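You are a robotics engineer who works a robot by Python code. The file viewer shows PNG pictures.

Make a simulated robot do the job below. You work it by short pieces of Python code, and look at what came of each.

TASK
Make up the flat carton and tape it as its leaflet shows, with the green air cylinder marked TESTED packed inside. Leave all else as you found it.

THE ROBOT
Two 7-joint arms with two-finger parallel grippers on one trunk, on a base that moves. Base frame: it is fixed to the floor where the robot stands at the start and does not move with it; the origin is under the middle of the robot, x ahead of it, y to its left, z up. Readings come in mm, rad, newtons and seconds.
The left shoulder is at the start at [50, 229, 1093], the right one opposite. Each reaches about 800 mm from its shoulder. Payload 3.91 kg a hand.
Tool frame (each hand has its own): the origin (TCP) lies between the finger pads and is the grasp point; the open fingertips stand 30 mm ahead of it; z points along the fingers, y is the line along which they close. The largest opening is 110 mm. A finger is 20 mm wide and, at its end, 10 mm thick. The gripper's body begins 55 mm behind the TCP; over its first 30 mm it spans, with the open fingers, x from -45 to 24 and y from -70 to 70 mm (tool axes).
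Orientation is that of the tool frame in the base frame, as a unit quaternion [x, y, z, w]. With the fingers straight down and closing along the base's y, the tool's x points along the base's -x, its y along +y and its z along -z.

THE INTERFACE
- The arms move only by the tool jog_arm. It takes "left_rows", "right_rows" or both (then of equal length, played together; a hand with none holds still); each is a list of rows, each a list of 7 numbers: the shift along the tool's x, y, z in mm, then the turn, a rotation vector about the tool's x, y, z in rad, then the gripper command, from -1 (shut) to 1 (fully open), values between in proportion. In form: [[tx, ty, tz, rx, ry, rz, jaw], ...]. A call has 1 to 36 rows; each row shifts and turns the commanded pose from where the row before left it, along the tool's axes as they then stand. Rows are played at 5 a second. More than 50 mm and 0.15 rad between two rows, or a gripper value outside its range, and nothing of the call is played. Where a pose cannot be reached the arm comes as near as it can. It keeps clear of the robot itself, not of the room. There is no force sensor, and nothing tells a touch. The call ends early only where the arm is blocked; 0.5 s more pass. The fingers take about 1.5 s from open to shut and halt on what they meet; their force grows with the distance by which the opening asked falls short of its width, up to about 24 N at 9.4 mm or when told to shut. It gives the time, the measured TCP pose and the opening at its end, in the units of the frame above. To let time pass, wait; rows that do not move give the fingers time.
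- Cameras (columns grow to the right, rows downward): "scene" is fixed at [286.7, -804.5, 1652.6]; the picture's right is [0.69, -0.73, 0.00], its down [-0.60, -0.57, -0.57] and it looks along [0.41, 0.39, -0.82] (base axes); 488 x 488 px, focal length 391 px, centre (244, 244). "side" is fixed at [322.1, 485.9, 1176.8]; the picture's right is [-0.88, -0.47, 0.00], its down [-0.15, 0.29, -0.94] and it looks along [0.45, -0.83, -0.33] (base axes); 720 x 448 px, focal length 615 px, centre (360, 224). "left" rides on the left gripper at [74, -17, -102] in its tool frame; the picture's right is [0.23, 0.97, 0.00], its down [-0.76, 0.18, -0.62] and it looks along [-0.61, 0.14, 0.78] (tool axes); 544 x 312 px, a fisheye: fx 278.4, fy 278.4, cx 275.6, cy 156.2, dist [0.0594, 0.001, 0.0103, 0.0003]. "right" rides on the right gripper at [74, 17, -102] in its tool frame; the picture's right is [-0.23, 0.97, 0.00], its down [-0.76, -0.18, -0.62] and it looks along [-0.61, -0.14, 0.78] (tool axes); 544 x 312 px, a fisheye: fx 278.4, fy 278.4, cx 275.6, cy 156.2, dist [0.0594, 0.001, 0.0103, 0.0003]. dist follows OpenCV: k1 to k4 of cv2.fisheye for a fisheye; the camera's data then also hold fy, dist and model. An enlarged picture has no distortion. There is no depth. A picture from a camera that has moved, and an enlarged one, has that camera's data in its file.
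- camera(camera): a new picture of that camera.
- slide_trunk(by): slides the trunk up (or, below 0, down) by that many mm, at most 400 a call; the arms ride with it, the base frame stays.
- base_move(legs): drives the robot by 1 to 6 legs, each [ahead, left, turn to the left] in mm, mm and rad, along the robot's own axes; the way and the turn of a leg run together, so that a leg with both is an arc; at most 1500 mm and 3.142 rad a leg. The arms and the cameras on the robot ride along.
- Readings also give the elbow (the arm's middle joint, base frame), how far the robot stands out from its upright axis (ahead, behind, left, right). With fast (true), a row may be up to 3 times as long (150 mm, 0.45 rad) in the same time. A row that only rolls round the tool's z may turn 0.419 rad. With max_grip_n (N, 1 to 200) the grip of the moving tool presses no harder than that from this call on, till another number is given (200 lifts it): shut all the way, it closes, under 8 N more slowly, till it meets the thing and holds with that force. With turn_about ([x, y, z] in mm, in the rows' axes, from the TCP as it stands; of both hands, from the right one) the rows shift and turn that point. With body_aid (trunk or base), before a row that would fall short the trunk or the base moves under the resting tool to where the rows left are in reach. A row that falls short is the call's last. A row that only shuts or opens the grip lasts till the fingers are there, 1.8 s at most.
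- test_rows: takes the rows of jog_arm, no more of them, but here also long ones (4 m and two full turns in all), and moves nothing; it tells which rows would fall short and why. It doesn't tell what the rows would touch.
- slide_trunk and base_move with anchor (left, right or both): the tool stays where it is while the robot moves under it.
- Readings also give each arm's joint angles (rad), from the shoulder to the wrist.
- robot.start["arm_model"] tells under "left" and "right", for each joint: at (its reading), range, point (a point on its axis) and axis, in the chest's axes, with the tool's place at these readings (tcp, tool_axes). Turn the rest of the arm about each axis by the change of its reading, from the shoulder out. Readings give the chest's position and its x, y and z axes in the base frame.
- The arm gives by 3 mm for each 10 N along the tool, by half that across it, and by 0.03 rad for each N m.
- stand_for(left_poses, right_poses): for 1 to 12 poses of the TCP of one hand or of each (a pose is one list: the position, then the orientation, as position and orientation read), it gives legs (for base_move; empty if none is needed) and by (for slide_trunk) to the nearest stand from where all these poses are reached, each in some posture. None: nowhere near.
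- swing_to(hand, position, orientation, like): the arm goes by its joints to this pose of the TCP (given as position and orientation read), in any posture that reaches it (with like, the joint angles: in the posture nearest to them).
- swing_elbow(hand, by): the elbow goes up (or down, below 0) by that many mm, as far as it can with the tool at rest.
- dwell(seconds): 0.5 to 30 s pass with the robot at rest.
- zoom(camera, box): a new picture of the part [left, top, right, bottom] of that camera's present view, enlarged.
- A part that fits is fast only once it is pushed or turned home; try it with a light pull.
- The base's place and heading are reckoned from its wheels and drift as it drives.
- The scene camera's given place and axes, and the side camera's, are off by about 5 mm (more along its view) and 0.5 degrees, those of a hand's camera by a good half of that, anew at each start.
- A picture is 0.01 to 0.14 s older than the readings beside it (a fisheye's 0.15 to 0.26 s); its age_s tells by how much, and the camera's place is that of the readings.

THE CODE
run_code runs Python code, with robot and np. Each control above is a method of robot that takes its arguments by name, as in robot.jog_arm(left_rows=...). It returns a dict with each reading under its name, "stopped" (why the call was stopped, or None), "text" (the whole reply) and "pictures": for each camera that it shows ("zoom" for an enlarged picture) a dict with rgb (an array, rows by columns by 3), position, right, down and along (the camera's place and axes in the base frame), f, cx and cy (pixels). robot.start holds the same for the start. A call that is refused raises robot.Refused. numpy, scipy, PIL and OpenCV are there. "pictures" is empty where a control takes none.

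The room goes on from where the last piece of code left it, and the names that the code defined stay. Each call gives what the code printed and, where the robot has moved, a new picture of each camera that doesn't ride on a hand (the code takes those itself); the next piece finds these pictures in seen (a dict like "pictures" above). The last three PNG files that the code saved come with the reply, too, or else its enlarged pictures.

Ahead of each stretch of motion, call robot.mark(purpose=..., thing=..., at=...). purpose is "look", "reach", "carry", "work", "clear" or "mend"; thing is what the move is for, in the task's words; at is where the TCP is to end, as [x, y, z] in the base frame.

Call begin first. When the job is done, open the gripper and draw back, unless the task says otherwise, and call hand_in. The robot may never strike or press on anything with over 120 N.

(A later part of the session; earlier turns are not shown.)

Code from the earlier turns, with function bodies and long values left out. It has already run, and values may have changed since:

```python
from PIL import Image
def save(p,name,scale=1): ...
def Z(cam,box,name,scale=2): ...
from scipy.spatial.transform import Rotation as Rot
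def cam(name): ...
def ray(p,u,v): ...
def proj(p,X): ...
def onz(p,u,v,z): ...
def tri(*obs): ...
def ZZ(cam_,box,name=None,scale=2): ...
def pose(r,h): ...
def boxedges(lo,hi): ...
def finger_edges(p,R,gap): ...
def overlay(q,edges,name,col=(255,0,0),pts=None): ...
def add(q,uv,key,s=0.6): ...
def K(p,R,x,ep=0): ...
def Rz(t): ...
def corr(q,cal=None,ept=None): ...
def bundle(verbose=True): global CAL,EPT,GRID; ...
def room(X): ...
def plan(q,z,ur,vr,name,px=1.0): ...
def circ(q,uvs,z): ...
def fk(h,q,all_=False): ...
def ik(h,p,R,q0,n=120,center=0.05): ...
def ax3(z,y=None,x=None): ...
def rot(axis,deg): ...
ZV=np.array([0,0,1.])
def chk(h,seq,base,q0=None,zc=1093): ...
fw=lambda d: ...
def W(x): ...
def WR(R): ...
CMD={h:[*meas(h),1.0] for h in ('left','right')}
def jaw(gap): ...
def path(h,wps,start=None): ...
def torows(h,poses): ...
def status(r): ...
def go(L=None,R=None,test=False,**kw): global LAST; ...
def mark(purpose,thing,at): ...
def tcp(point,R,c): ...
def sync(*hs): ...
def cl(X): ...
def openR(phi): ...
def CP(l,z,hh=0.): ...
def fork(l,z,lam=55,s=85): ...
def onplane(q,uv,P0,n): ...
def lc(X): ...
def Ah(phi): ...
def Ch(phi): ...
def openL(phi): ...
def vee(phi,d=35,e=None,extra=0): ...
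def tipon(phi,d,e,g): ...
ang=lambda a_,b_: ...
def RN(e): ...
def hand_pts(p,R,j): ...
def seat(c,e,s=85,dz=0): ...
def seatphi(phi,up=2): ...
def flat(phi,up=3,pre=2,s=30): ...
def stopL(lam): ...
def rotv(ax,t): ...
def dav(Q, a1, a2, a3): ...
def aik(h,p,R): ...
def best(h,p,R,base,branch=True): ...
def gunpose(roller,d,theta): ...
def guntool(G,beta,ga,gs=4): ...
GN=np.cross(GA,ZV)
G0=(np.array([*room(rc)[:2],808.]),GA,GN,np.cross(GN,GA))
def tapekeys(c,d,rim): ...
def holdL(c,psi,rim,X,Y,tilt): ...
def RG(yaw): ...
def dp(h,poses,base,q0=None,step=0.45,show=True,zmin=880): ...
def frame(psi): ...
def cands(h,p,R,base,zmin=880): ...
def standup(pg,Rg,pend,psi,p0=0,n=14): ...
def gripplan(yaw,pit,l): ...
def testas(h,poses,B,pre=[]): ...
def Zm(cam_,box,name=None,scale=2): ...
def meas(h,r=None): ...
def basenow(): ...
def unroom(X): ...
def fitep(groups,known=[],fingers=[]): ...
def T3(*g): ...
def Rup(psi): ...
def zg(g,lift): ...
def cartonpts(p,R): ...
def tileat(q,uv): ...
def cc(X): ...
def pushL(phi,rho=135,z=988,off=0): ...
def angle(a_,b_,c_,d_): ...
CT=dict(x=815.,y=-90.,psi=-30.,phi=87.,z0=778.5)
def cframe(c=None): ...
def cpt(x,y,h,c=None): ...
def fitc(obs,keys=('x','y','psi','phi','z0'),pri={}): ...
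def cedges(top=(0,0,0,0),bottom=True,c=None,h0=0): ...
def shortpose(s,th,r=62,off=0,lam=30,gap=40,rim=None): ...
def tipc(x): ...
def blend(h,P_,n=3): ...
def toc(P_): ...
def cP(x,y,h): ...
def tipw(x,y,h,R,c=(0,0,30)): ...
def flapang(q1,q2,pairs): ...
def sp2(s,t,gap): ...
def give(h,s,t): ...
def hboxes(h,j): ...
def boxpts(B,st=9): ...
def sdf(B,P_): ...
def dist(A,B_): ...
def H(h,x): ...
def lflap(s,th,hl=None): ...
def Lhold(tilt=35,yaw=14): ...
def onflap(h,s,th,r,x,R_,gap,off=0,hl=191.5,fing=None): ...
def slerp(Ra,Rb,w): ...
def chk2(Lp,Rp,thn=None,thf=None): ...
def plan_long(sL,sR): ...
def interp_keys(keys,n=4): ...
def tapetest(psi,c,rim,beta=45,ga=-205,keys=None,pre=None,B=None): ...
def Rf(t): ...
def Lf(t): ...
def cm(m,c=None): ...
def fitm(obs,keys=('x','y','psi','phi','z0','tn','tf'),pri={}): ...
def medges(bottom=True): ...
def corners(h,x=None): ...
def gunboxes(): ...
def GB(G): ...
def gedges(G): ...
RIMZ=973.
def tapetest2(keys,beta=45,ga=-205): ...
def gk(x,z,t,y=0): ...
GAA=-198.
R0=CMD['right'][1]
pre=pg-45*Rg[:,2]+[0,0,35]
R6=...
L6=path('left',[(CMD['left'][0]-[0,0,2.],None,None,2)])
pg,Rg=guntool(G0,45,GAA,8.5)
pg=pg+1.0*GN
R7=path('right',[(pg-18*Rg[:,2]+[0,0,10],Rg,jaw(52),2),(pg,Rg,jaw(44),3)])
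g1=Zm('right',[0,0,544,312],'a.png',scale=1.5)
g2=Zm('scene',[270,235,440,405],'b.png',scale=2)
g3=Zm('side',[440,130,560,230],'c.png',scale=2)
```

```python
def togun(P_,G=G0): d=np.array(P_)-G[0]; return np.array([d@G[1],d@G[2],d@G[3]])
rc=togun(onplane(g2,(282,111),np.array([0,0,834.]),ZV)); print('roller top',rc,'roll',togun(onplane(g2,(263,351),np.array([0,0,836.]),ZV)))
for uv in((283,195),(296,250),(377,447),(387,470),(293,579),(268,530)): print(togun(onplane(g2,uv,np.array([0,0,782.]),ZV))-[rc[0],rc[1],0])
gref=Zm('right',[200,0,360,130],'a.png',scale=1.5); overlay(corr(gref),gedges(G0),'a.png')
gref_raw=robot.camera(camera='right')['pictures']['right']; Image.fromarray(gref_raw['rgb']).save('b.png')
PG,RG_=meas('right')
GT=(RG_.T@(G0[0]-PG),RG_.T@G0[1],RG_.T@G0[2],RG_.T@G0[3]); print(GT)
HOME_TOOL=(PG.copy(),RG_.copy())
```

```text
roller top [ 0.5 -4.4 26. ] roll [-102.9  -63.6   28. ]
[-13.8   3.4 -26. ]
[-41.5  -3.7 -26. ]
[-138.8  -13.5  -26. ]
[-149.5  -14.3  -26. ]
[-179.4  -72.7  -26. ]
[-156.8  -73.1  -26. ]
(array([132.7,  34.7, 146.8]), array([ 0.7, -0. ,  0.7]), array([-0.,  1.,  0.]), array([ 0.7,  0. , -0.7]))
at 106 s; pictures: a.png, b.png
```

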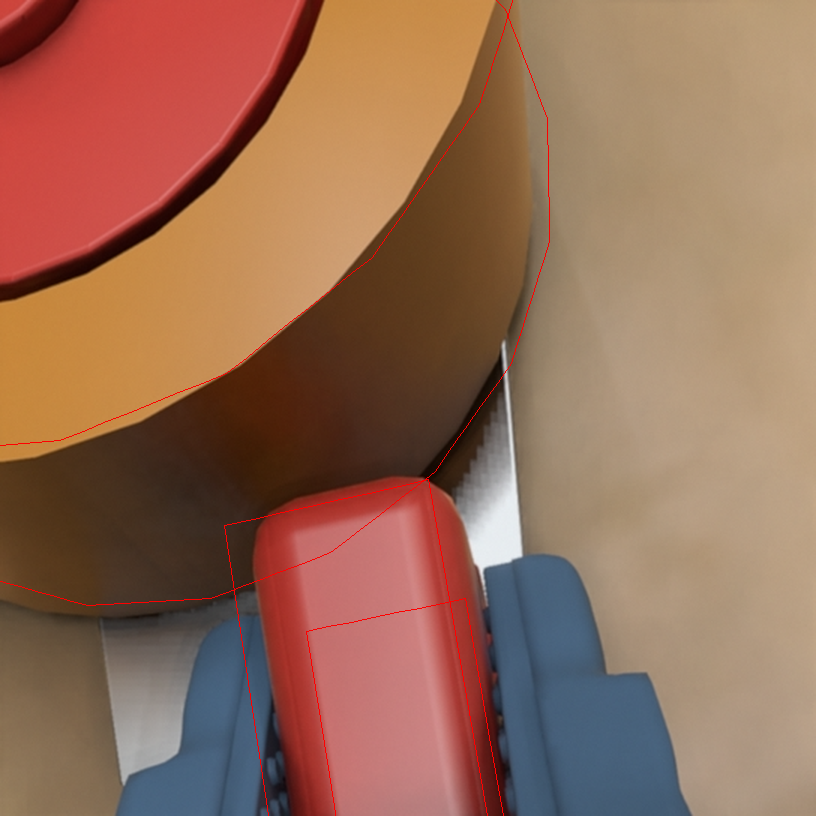

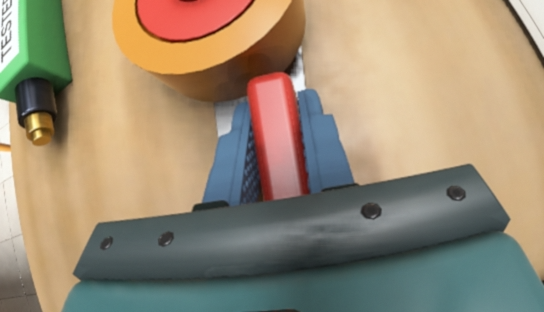

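```python
GT=(np.array([132.7,33.5,146.8]),GT[1],GT[2],GT[3])
def toolfor(G,j=-1.):
    Rg_=np.stack(G[1:],1)@np.stack(GT[1:],1).T; return (G[0]-Rg_@GT[0],Rg_,j)
def gunof(x): return (x[0]+x[1]@GT[0],x[1]@GT[1],x[1]@GT[2],x[1]@GT[3])
def Gmat(G): return np.stack(G[1:],1)
def mkG(p,M): return (np.array(p,float),M[:,0],M[:,1],M[:,2])
def gpath(wps,start=None):
    """wps: (G,nrows): smooth path of the roller -> tool poses"""
    G_=start or gunof(CMD['right']); P_=path('right',[(G[0],Gmat(G),-1.,n) for G,n in wps],start=(G_[0],Gmat(G_),-1.))
    return [toolfor(mkG(p,M)) for p,M,j in P_]
def cbox():
    O,X,Y=cframe(); return (np.array([O[0],O[1],0.]),np.stack([X,Y,np.cross(X,Y)],1),np.array([[(-133.3,133.3),(-92.3,92.3),(-RIMZ,-779.)]]))
def gunpts(G):
    c,a_,n_,s_=G; P_=[]
    for ca,cn,r_,w in((0,0,12,26),(-104,-60,54,24)):
        for t in np.linspace(0,2*np.pi,48,endpoint=False):
            for s0 in np.linspace(-w,w,4): P_.append((ca+r_*np.cos(t),cn+r_*np.sin(t),s0))
    for a0 in np.linspace(-295,-167,14):
        for n0 in(-46,-23):
            for s0 in(-17,17): P_.append((a0,n0,s0))
    for a0 in np.linspace(-14,-180,30): P_.append((a0,np.interp(-a0,[14,41,139,180],[3.4,-3.7,-13.5,-17]),-28))
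    for s0 in(-26,0,26): P_.append((-12,-26.5,s0))
    return c+np.array(P_)@Gmat(G).T
def pd(P_,B_): return sdf(B_[2],(P_-B_[0])@B_[1]).min()
def gchk(Rp,Lp=None):
    for i,x in enumerate(Rp):
        G=gunof(x); l=Lp[min(i,len(Lp)-1)] if Lp else CMD['left']; P_=gunpts(G)
        print(i,'roller',np.round(toc(G[0])-[0,0,RIMZ-CT['z0']]),'carton %.0f'%pd(P_,cbox()),'gun-L %.0f'%pd(P_,H('left',l)),'R-L %.0f'%dist(H('left',l),H('right',x))[0],'R-carton %.0f'%dist(H('right',x),cbox())[0],'umax %.0f'%max(P_[:,0].max(),(boxpts(hboxes('right',-1))@x[1].T+x[0])[:,0].max()))
Gs=gunof(CMD['right']); M0=Gmat(Gs); M1=Gmat(gk(0,0,66))
print(np.degrees(Rot.from_matrix(M0.T@M1).magnitude()))
def gat(x,y,z,M): return mkG(gk(x,z,0,y)[0],M)
wps=[(mkG(Gs[0]+[0,0,55],M0),3),(mkG(Gs[0]+[-5,25,150],slerp(M0,M1,.25)),4),(gat(0,135,28,slerp(M0,M1,.62)),4),(gat(110,100,36,slerp(M0,M1,.9)),3),(gk(176,8,66,45),3),(gk(174,-44,78,4),3),(gk(166,-52,80,0),1)]
R8=gpath(wps); gchk(R8); r=go(None,R8,test=True)
```

```text
129.00075361494203
Traceback (most recent call last):
  File "code110", line 32, in <module>
    wps=[(mkG(Gs[0]+[0,0,55],M0),3),(mkG(Gs[0]+[-5,25,150],slerp(M0,M1,.25)),4),(gat(0,135,28,slerp(M0,M1,.62)),4),(gat(110,100,36,slerp(M0,M1,.9)),3),(gk(176,8,66,45),3),(gk(174,-44,78,4),3),(gk(166,-52,80,0),1)]
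                                                           ~~~~~^^^^^^^^^^^
  File "code90", line 1, in slerp
    def slerp(Ra,Rb,w): return Slerp([0,1],Rot.from_matrix([Ra,Rb]))([w]).as_matrix()[0]
                                           ~~~~~~~~~~~~~~~^^^^^^^^^
ValueError: Non-positive determinant (left-handed or null coordinate frame) in rotation matrix 0: [[ 0.2  1.   0. ]
 [ 1.  -0.2 -0. ]
 [-0.  -0.   1. ]].
at 106 s; pictures: none, as the robot has not moved
```

```python
def Gmat(G): return np.stack([G[2],G[1],G[3]],1)
def mkG(p,M): return (np.array(p,float),M[:,1],M[:,0],M[:,2])
def gunpts(G):
    c,a_,n_,s_=G; P_=[]
    for ca,cn,r_,w in((0,0,12,26),(-104,-60,54,24)):
        for t in np.linspace(0,2*np.pi,48,endpoint=False):
            for s0 in np.linspace(-w,w,4): P_.append((ca+r_*np.cos(t),cn+r_*np.sin(t),s0))
    for a0 in np.linspace(-295,-167,14):
        for n0 in(-46,-23):
            for s0 in(-17,17): P_.append((a0,n0,s0))
    for a0 in np.linspace(-14,-180,30): P_.append((a0,np.interp(-a0,[14,41,139,180],[3.4,-3.7,-13.5,-17]),-28))
    for s0 in(-26,0,26): P_.append((-12,-26.5,s0))
    return c+np.array(P_)@np.stack(G[1:],1).T
def cbox():
    O,X,Y=cframe(); return (np.array([O[0],O[1],0.]),np.stack([X,Y,ZV],1),np.array([[(-133.3,133.3),(-92.3,92.3),(779.,RIMZ)]]))
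Gs=gunof(CMD['right']); M0=Gmat(Gs); M1=Gmat(gk(0,0,66))
wps=[(mkG(Gs[0]+[0,0,55],M0),3),(mkG(Gs[0]+[-5,25,150],slerp(M0,M1,.25)),4),(gat(0,135,28,slerp(M0,M1,.62)),6),(gat(110,100,36,slerp(M0,M1,.87)),4),(gk(176,8,66,45),3),(gk(174,-44,78,4),3),(gk(166,-52,80,0),1)]
R8=gpath(wps); gchk(R8); r=go(None,R8,test=True)
```

```text
0 roller [ -72.  233. -150.] carton 116 gun-L 231 R-L 346 R-carton 235 umax 944
1 roller [ -72.  233. -131.] carton 116 gun-L 221 R-L 346 R-carton 235 umax 944
2 roller [ -72.  233. -111.] carton 116 gun-L 211 R-L 347 R-carton 235 umax 944
3 roller [-71. 231. -87.] carton 104 gun-L 201 R-L 329 R-carton 223 umax 946
4 roller [-68. 226. -60.] carton 88 gun-L 183 R-L 306 R-carton 206 umax 947
5 roller [-64. 219. -34.] carton 70 gun-L 165 R-L 284 R-carton 188 umax 948
6 roller [-59. 211. -16.] carton 53 gun-L 145 R-L 265 R-carton 170 umax 949
7 roller [-53. 203.  -5.] carton 49 gun-L 126 R-L 244 R-carton 155 umax 949
8 roller [-45. 192.   4.] carton 54 gun-L 105 R-L 221 R-carton 142 umax 949
9 roller [-36. 179.  12.] carton 54 gun-L 87 R-L 192 R-carton 134 umax 949
10 roller [-25. 165.  19.] carton 44 gun-L 69 R-L 163 R-carton 131 umax 948
11 roller [-13. 150.  24.] carton 34 gun-L 64 R-L 137 R-carton 132 umax 948
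12 roller [ -0. 135.  28.] carton 22 gun-L 42 R-L 114 R-carton 141 umax 948
13 roller [ 20. 124.  31.] carton 16 gun-L 16 R-L 100 R-carton 154 umax 956
14 roller [ 50. 118.  34.] carton 15 gun-L 36 R-L 78 R-carton 167 umax 979
15 roller [ 83. 111.  35.] carton 18 gun-L 46 R-L 59 R-carton 178 umax 1010
16 roller [110. 100.  36.] carton 20 gun-L 47 R-L 62 R-carton 187 umax 1034
17 roller [135.  81.  31.] carton 17 gun-L 48 R-L 64 R-carton 188 umax 1052
18 roller [160.  61.  21.] carton 20 gun-L 65 R-L 75 R-carton 181 umax 1071
19 roller [176.  45.   8.] carton 31 gun-L 87 R-L 92 R-carton 172 umax 1087
20 roller [181.  31.  -9.] carton 36 gun-L 102 R-L 85 R-carton 159 umax 1099
21 roller [180.  15. -29.] carton 34 gun-L 111 R-L 76 R-carton 142 umax 1105
22 roller [174.   4. -44.] carton 29 gun-L 118 R-L 75 R-carton 130 umax 1111
23 roller [166.   0. -52.] carton 21 gun-L 116 R-L 71 R-carton 122 umax 1111
right_rows 24 max step 49.6 0.141
every row is in reach
at 106 s; pictures: scene, side
```

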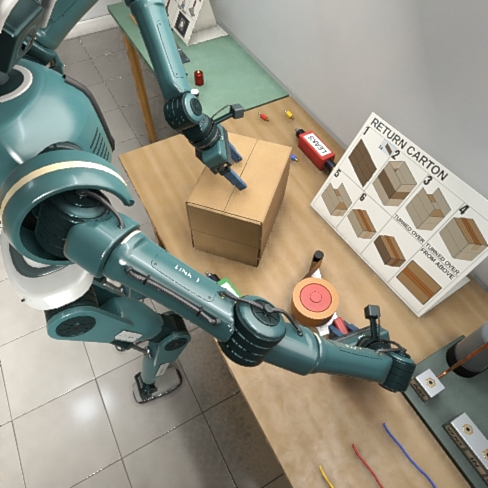

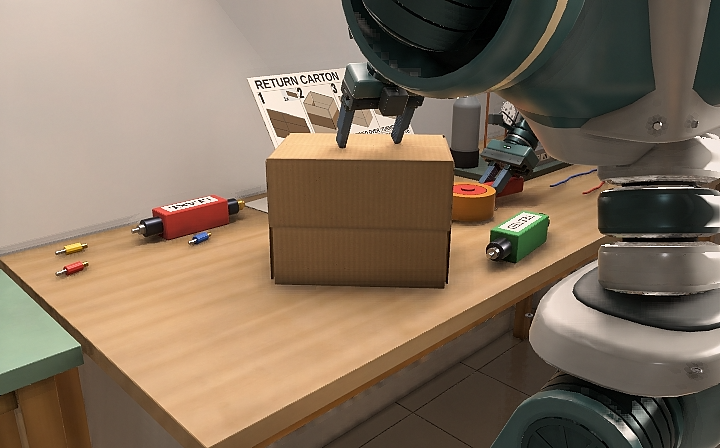

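```python
wps=[(mkG(Gs[0]+[0,0,55],M0),3),(mkG(Gs[0]+[0,20,155],slerp(M0,M1,.25)),4),(gat(0,165,38,slerp(M0,M1,.62)),6),(gat(105,120,44,slerp(M0,M1,.86)),4),(gk(176,12,65,50),4),(gk(176,-44,78,4),3),(gk(166,-52,80,0),1)]
R8=gpath(wps); r=robot.test_rows(right_rows=torows('right',R8)); print(r['text'])
mark('carry','tape gun',R8[-1][0])
r=go(None,R8[:7])
print(corners('left'))
G=gunof(meas('right'))
g1=Zm('right',[0,0,544,60],'a.png',scale=1.5); overlay(corr(g1),gedges(G),'a.png')
g2=Zm('left',[0,0,544,312],'b.png',scale=1.5); overlay(corr(g2),gedges(G),'b.png')
g3=Zm('scene',[230,200,440,410],'c.png',scale=2); overlay(corr(g3),gedges(G),'c.png')
```

```text
every row is in reach
left at [ 812.3  -97.6 1003.9] off [ 1.9 -0.   1.9] rot [-0.  -0.4  0.1] gap 80.5 q [2.211, -0.098, -2.22, 1.972, -1.883, 0.749, 1.848]
right at [ 821.7 -452.3 1016.8] off [ 1.5  0.7 -0.5] rot [-0.6  0.3  0.1] gap 21.7 q [1.585, 1.443, -1.707, 1.463, -0.853, 1.447, -0.963]
t 107.5 chest [ 407.4  -26.5 1200.7]
[[-52.8  17.3 193.9]
 [ 28.  -22.3 194.1]]
at 107 s; pictures: scene, side, a.png, b.png, c.png
```

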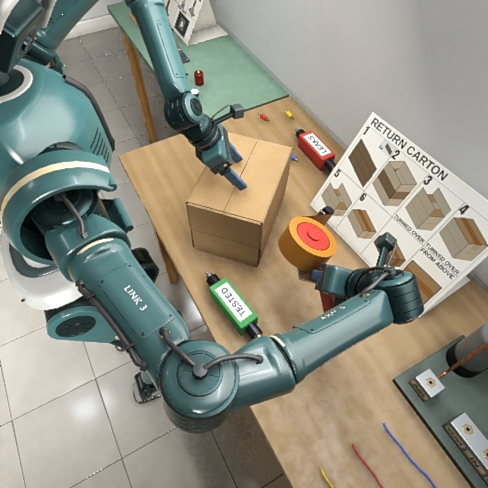

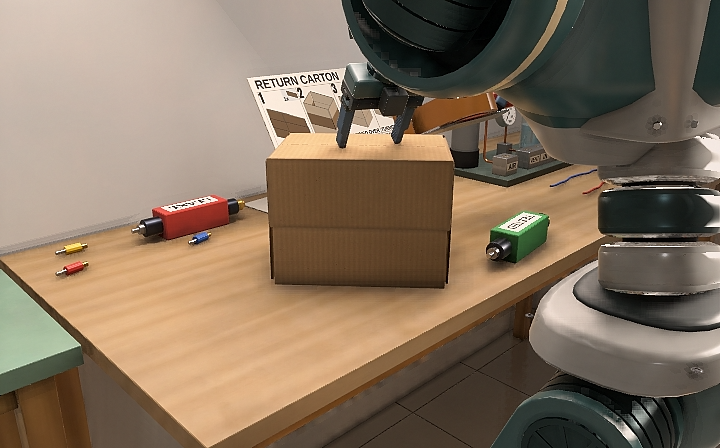

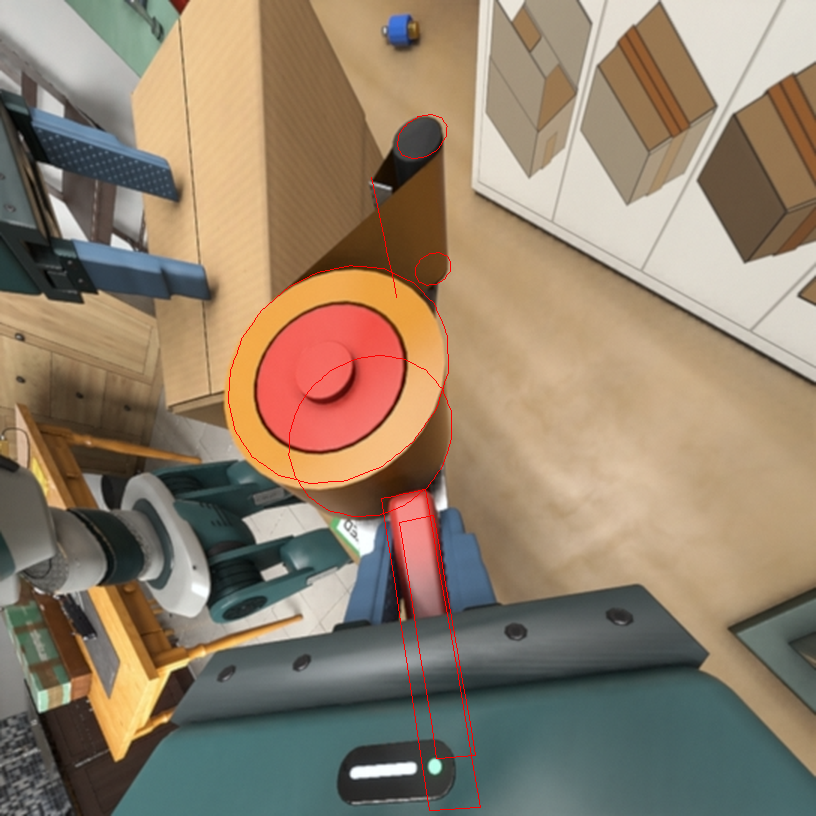

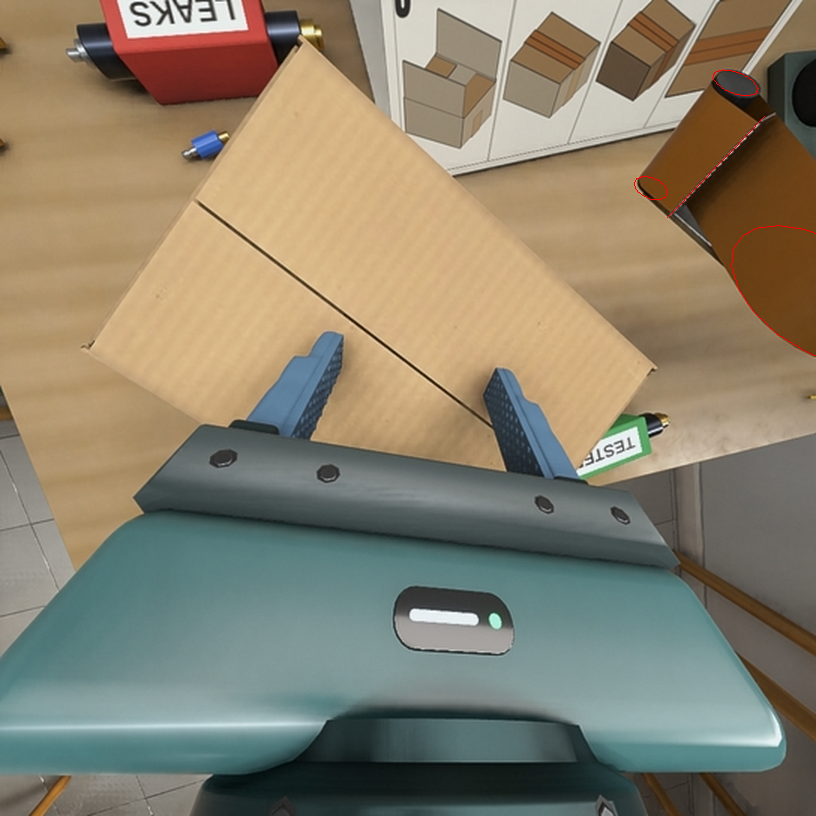

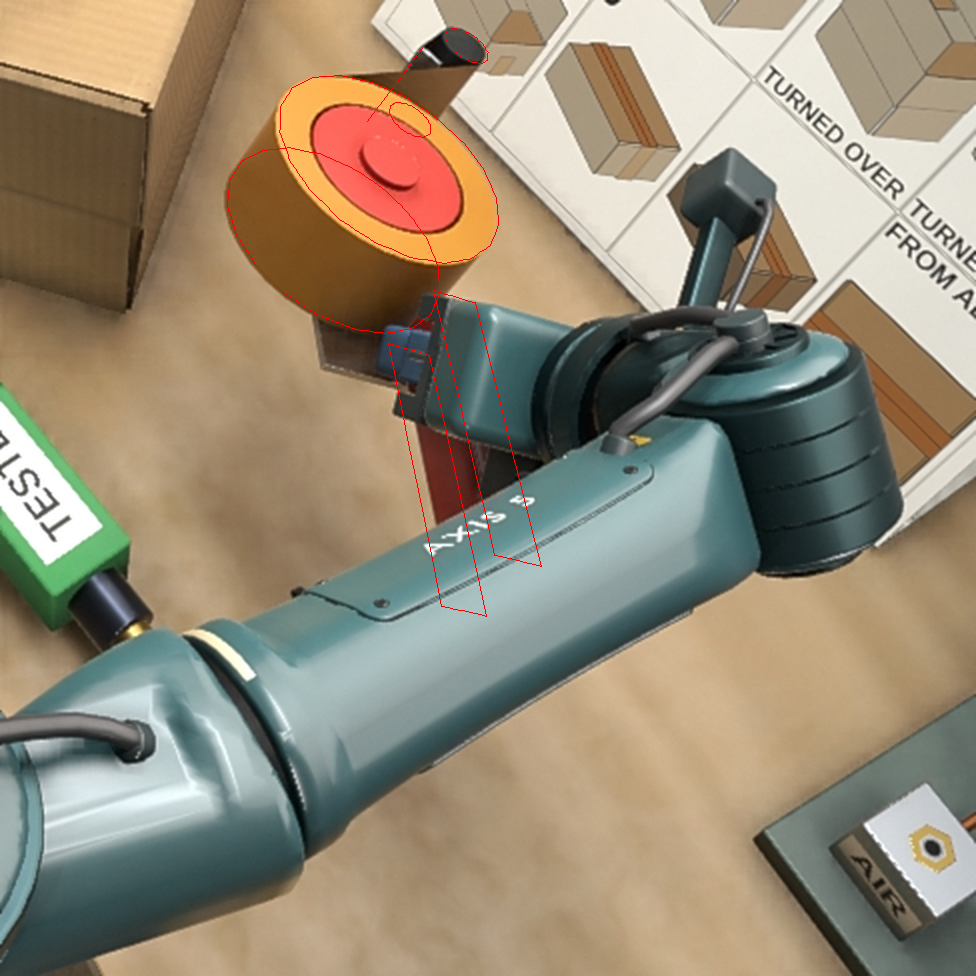

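```python
r=go(None,R8[7:])
print(corners('left'))
G=gunof(meas('right')); print('roller',toc(G[0])-[0,0,RIMZ-CT['z0']])
g1=Zm('right',[0,0,544,60],'a.png',scale=1.5); overlay(corr(g1),gedges(G)+medges(),'a.png')
g2=Zm('left',[0,0,544,312],'b.png',scale=1.5); overlay(corr(g2),gedges(G)+medges(False),'b.png')
g3=Zm('side',[190,40,480,310],'c.png',scale=2); overlay(corr(g3),gedges(G)+medges(),'c.png')
```

```text
left at [ 812.3  -97.5 1003.9] off [1.9 0.1 1.9] rot [-0.2 -0.5  0.2] gap 80.5 q [2.215, -0.096, -2.22, 1.972, -1.88, 0.749, 1.845]
right at [ 959.2    8.4 1121.3] off [-0.3 -0.2 -0.2] rot [ 0.  -0.   0.2] gap 21.7 q [1.738, 0.038, -1.817, 0.604, -0.482, 1.581, 1.321]
t 111.6 chest [ 406.1  -24.2 1199.2]
[[-52.7  17.3 194. ]
 [ 28.  -22.4 194. ]]
roller [165.7  -0.2 -52.2]
at 112 s; pictures: scene, side, a.png, b.png, c.png
```

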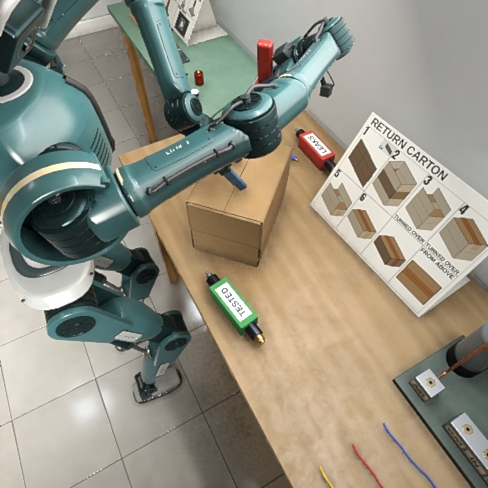

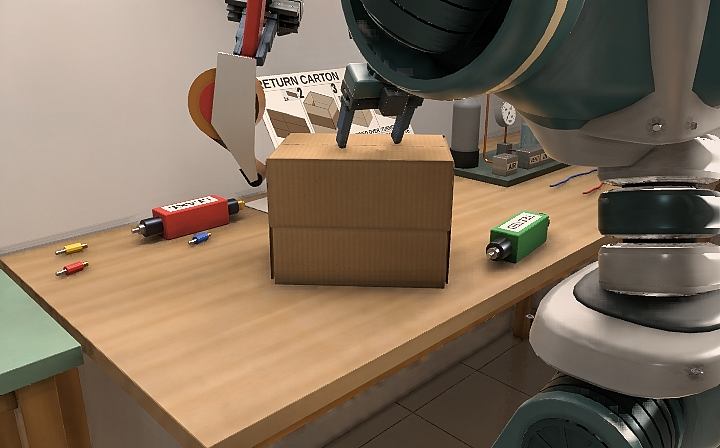

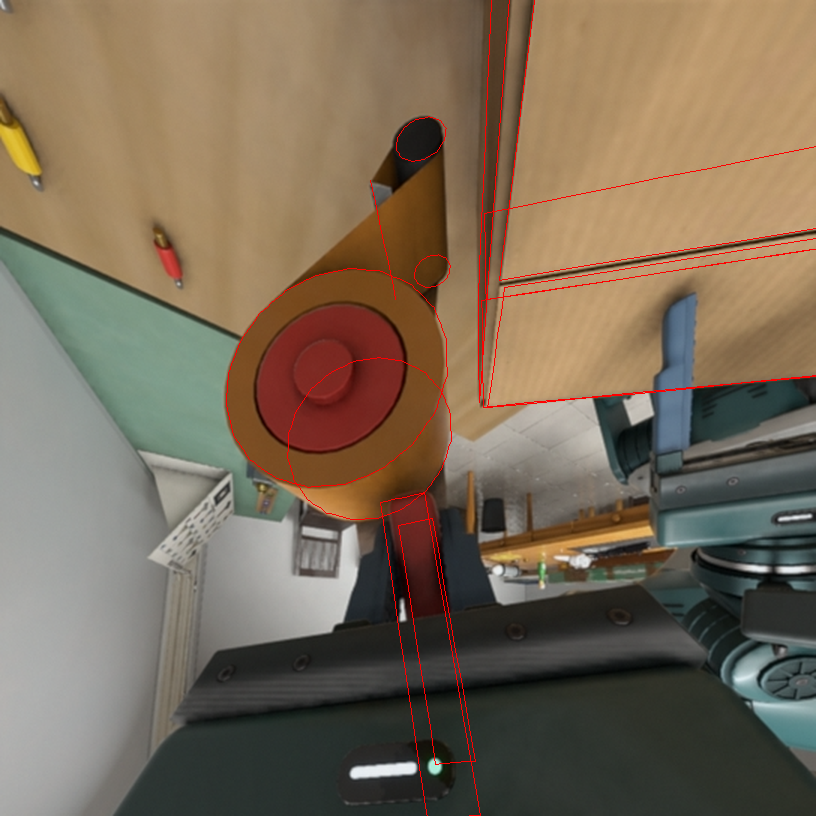

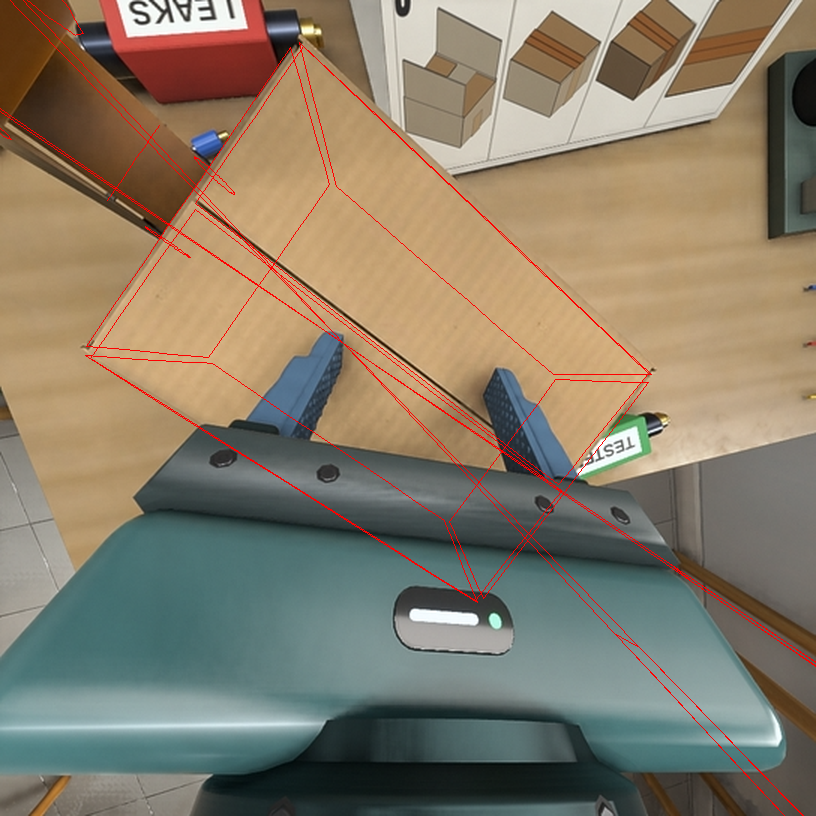

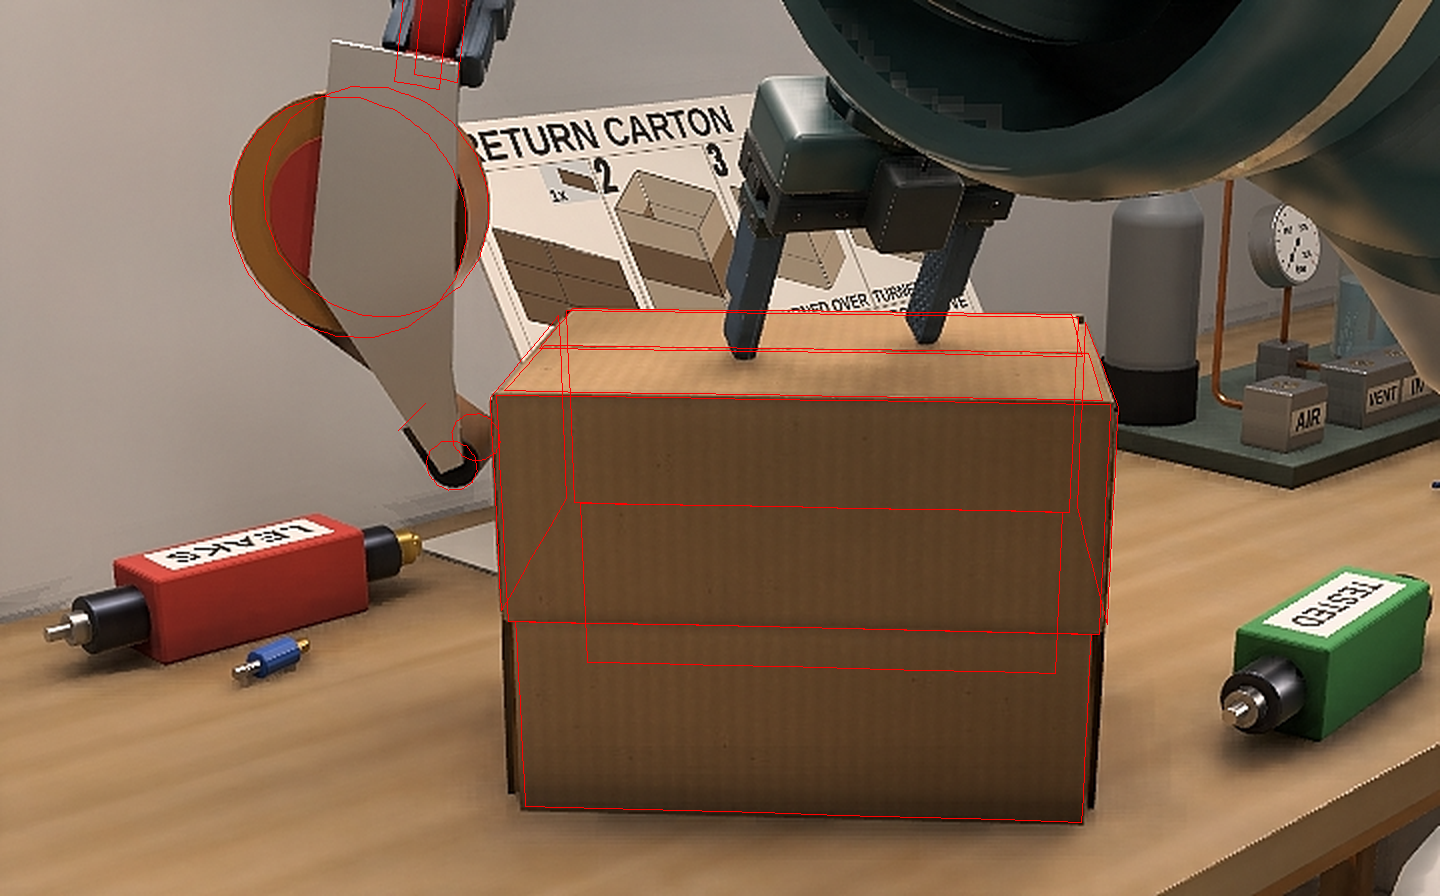

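```python
R9=gpath([(gk(148,-52,80),2),(gk(140,-52,80),2),(gk(140,-46,80),1),(gk(140,-24,80),3)])
mark('work','tape on the carton',R9[-1][0])
r=go(None,R9)
print(corners('left'))
G=gunof(meas('right')); print('roller',toc(G[0])-[0,0,RIMZ-CT['z0']])
g1=Zm('right',[150,0,400,10],'a.png',scale=1.5); overlay(corr(g1),gedges(G),'a.png')
g2=Zm('left',[0,0,544,312],'b.png',scale=1.5); overlay(corr(g2),medges(False),'b.png')
g3=Zm('side',[220,120,330,240],'c.png',scale=2); overlay(corr(g3),gedges(G)+medges(),'c.png')
```

```text
left at [ 812.3  -97.5 1003.8] off [1.9 0.1 1.8] rot [-0.2 -0.5  0.2] gap 80.5 q [2.215, -0.096, -2.218, 1.972, -1.88, 0.749, 1.845]
right at [ 939.7   -7.  1150.5] off [-0.5  1.7  1. ] rot [ 0.6 -1.   0.3] gap 21.7 q [1.812, 0.175, -1.794, 0.841, -0.478, 1.513, 1.389]
t 113.5 chest [ 406.3  -24.  1199.2]
[[-52.7  17.3 193.9]
 [ 28.  -22.4 193.9]]
roller [144.9  -0.8 -22.9]
at 113 s; pictures: scene, side, a.png, b.png, c.png
```

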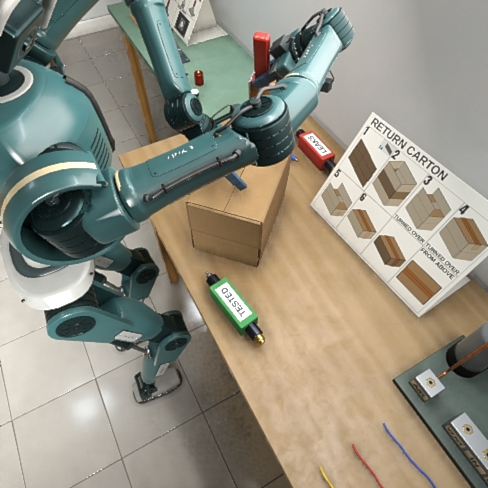

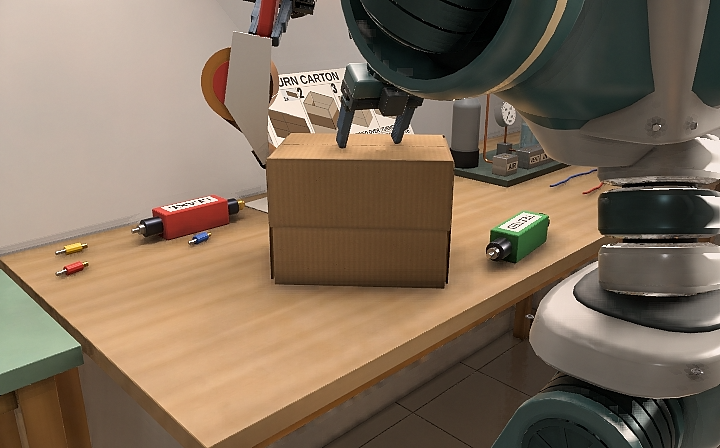

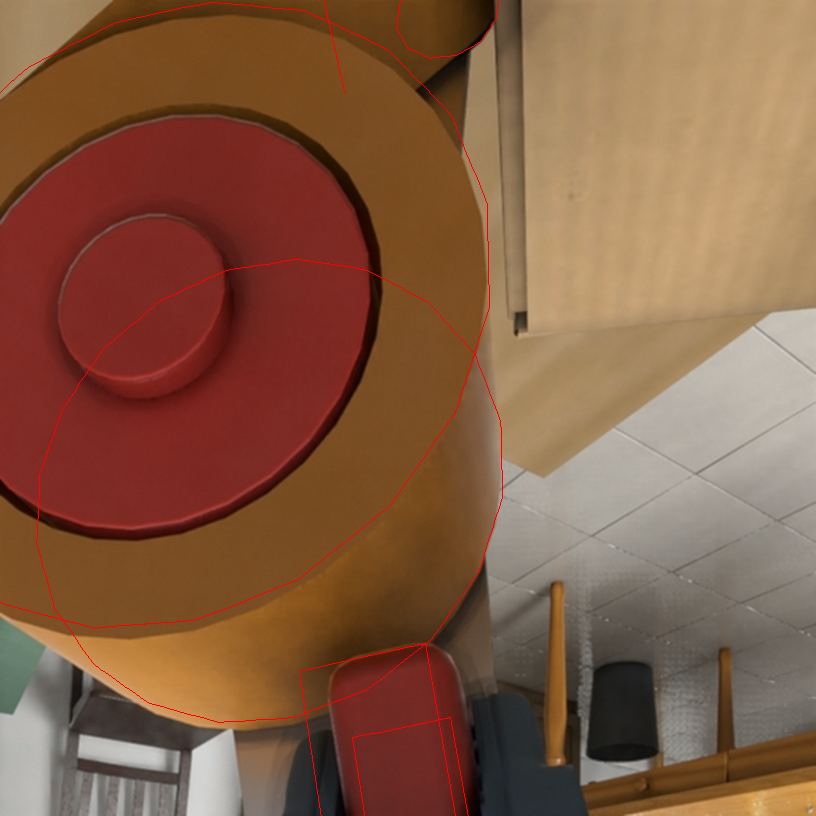

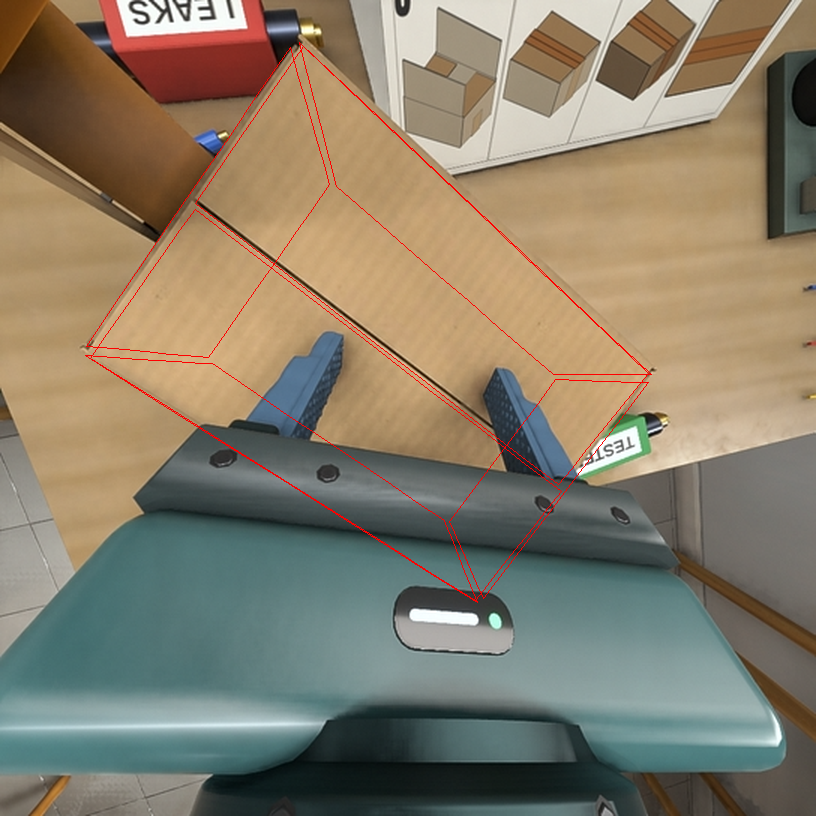

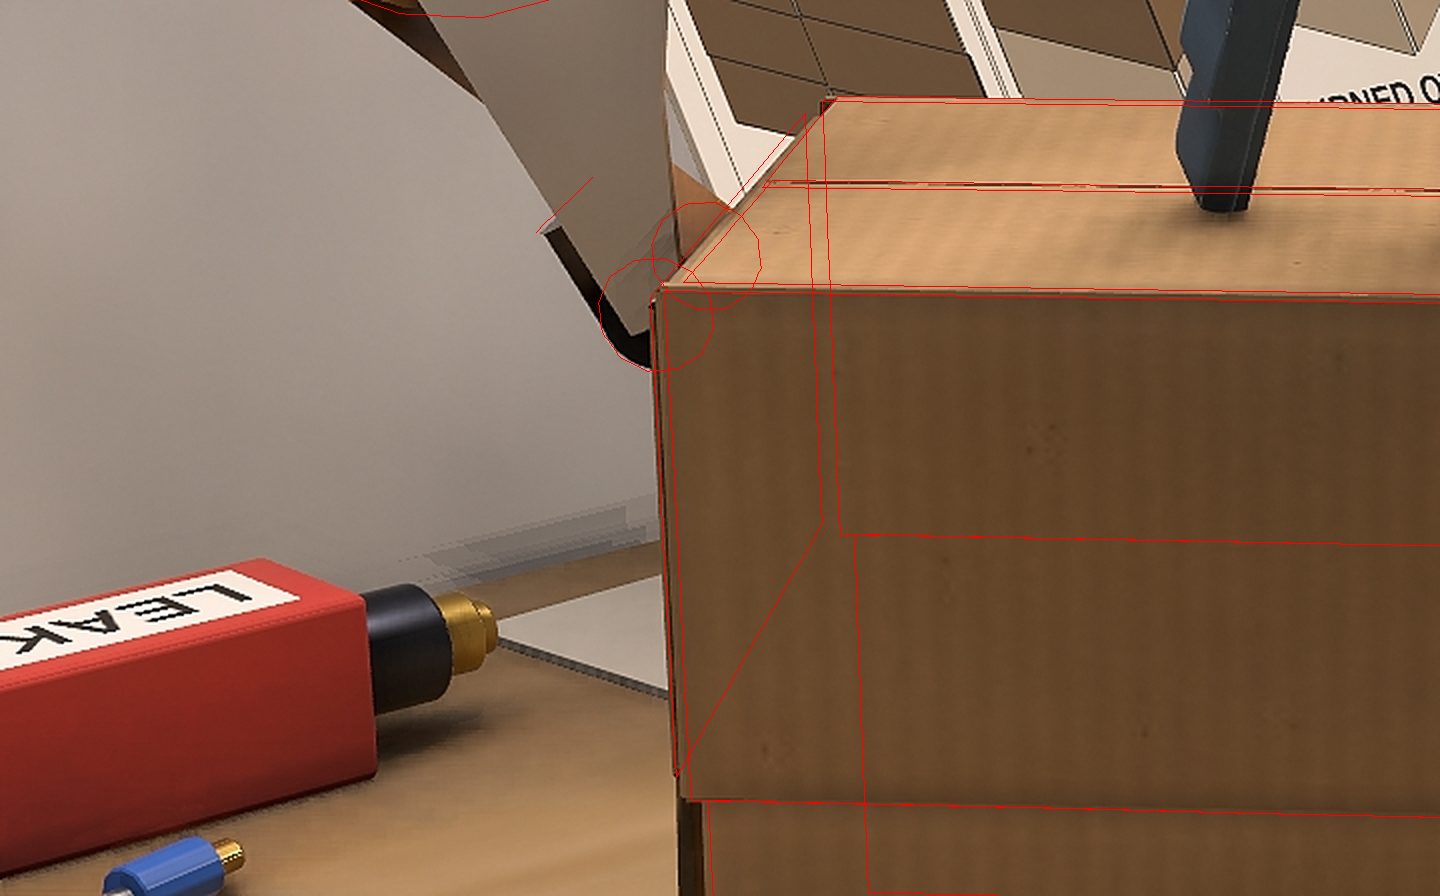

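```python
g1=Zm('right',[95,0,465,2],'a.png',scale=2)
im=Image.fromarray(g1['rgb']); w=im.width; im.crop((int(w*.3),0,int(w*.75),int(w*.45))).resize((1000,1000),Image.LANCZOS).save('a.png')
g2=Zm('left',[20,0,200,60],'b.png',scale=1.5)
g3=Zm('side',[245,135,290,185],'c.png',scale=1.5)
```

```text
at 113 s; pictures: a.png, b.png, c.png
```

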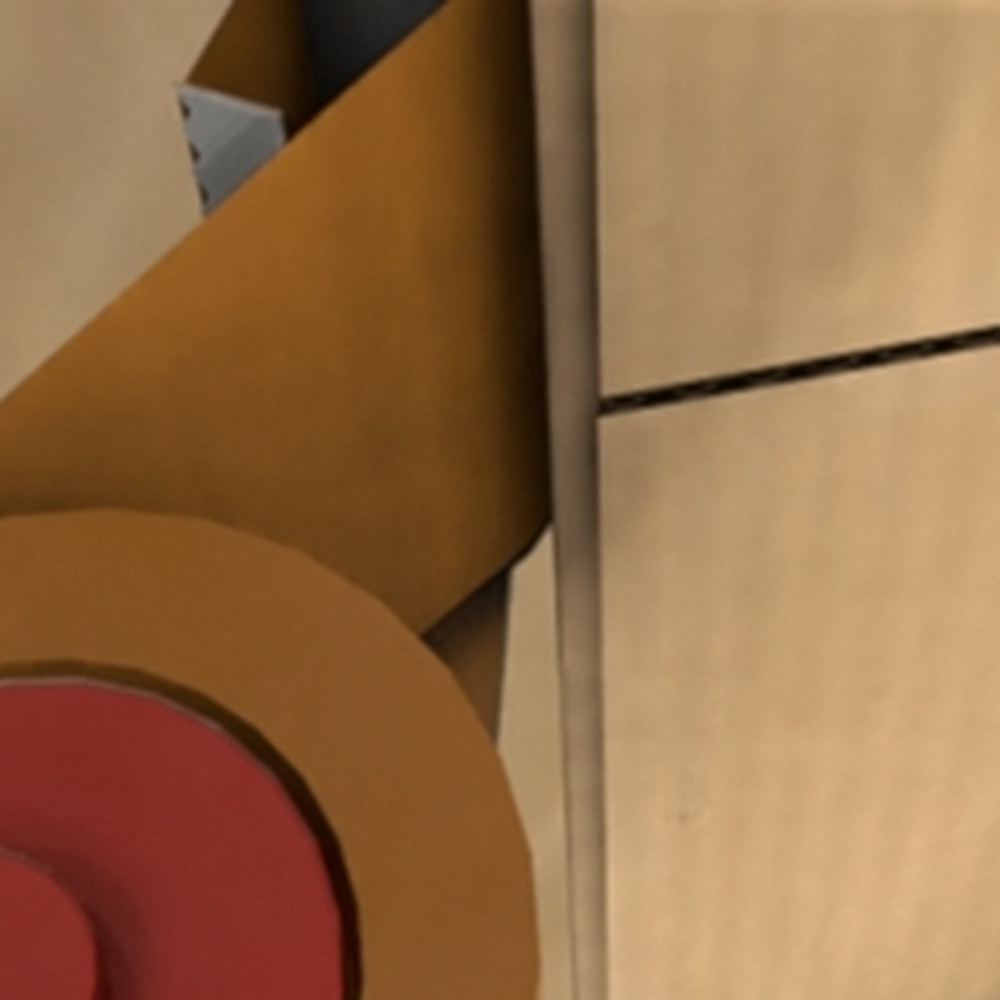

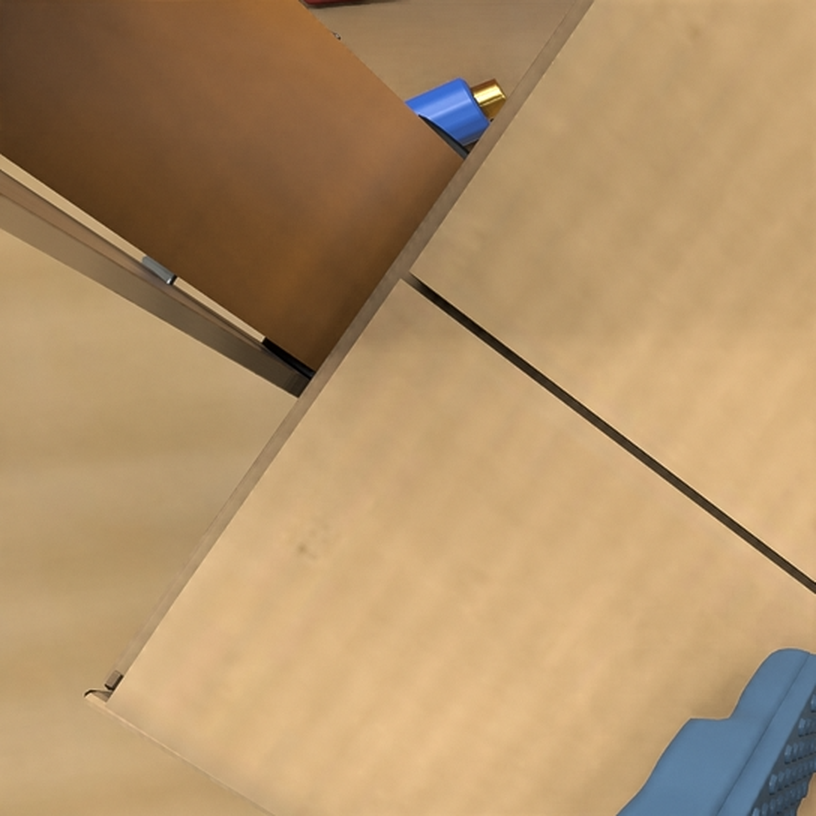

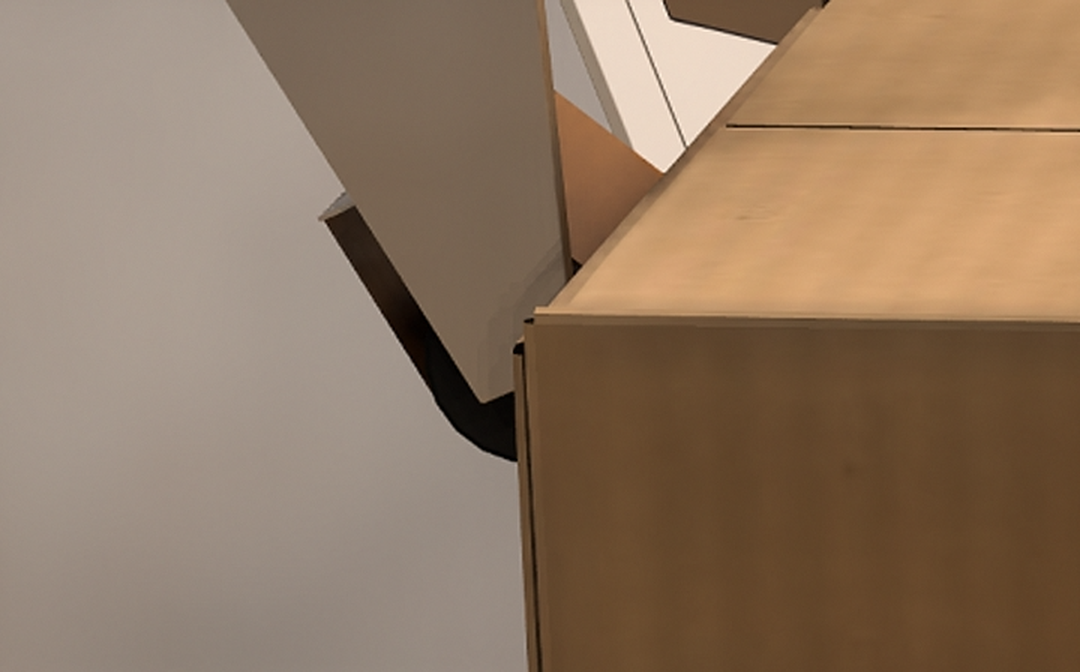

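```python
R9=gpath([(gk(149,-24,81),1),(gk(158,-24,84),2)])
mark('look','tape on the carton',R9[-1][0])
r=go(None,R9)
G=gunof(meas('right')); print('roller',toc(G[0])-[0,0,RIMZ-CT['z0']])
g1=Zm('right',[40,0,520,2],'a.png',scale=2)
im=Image.fromarray(g1['rgb']); w=im.width; im.crop((int(w*.35),0,int(w*.75),int(w*.4))).resize((1000,1000),Image.LANCZOS).save('a.png')
g3=Zm('side',[225,135,290,215],'c.png',scale=1.5)
```

```text
left at [ 812.1  -97.5 1003.9] off [1.7 0.  1.9] rot [-0.  -0.5  0.1] gap 80.5 q [2.215, -0.096, -2.22, 1.972, -1.88, 0.749, 1.845]
right at [ 963.1   13.6 1149.2] off [-0.9  1.   0.1] rot [-0.1 -0.2  0.4] gap 21.7 q [1.735, -0.178, -1.817, 0.18, -0.485, 1.845, 1.307]
t 114.5 chest [ 405.9  -24.3 1199.2]
roller [158.   -0.5 -23.9]
at 114 s; pictures: scene, side, a.png, c.png
```

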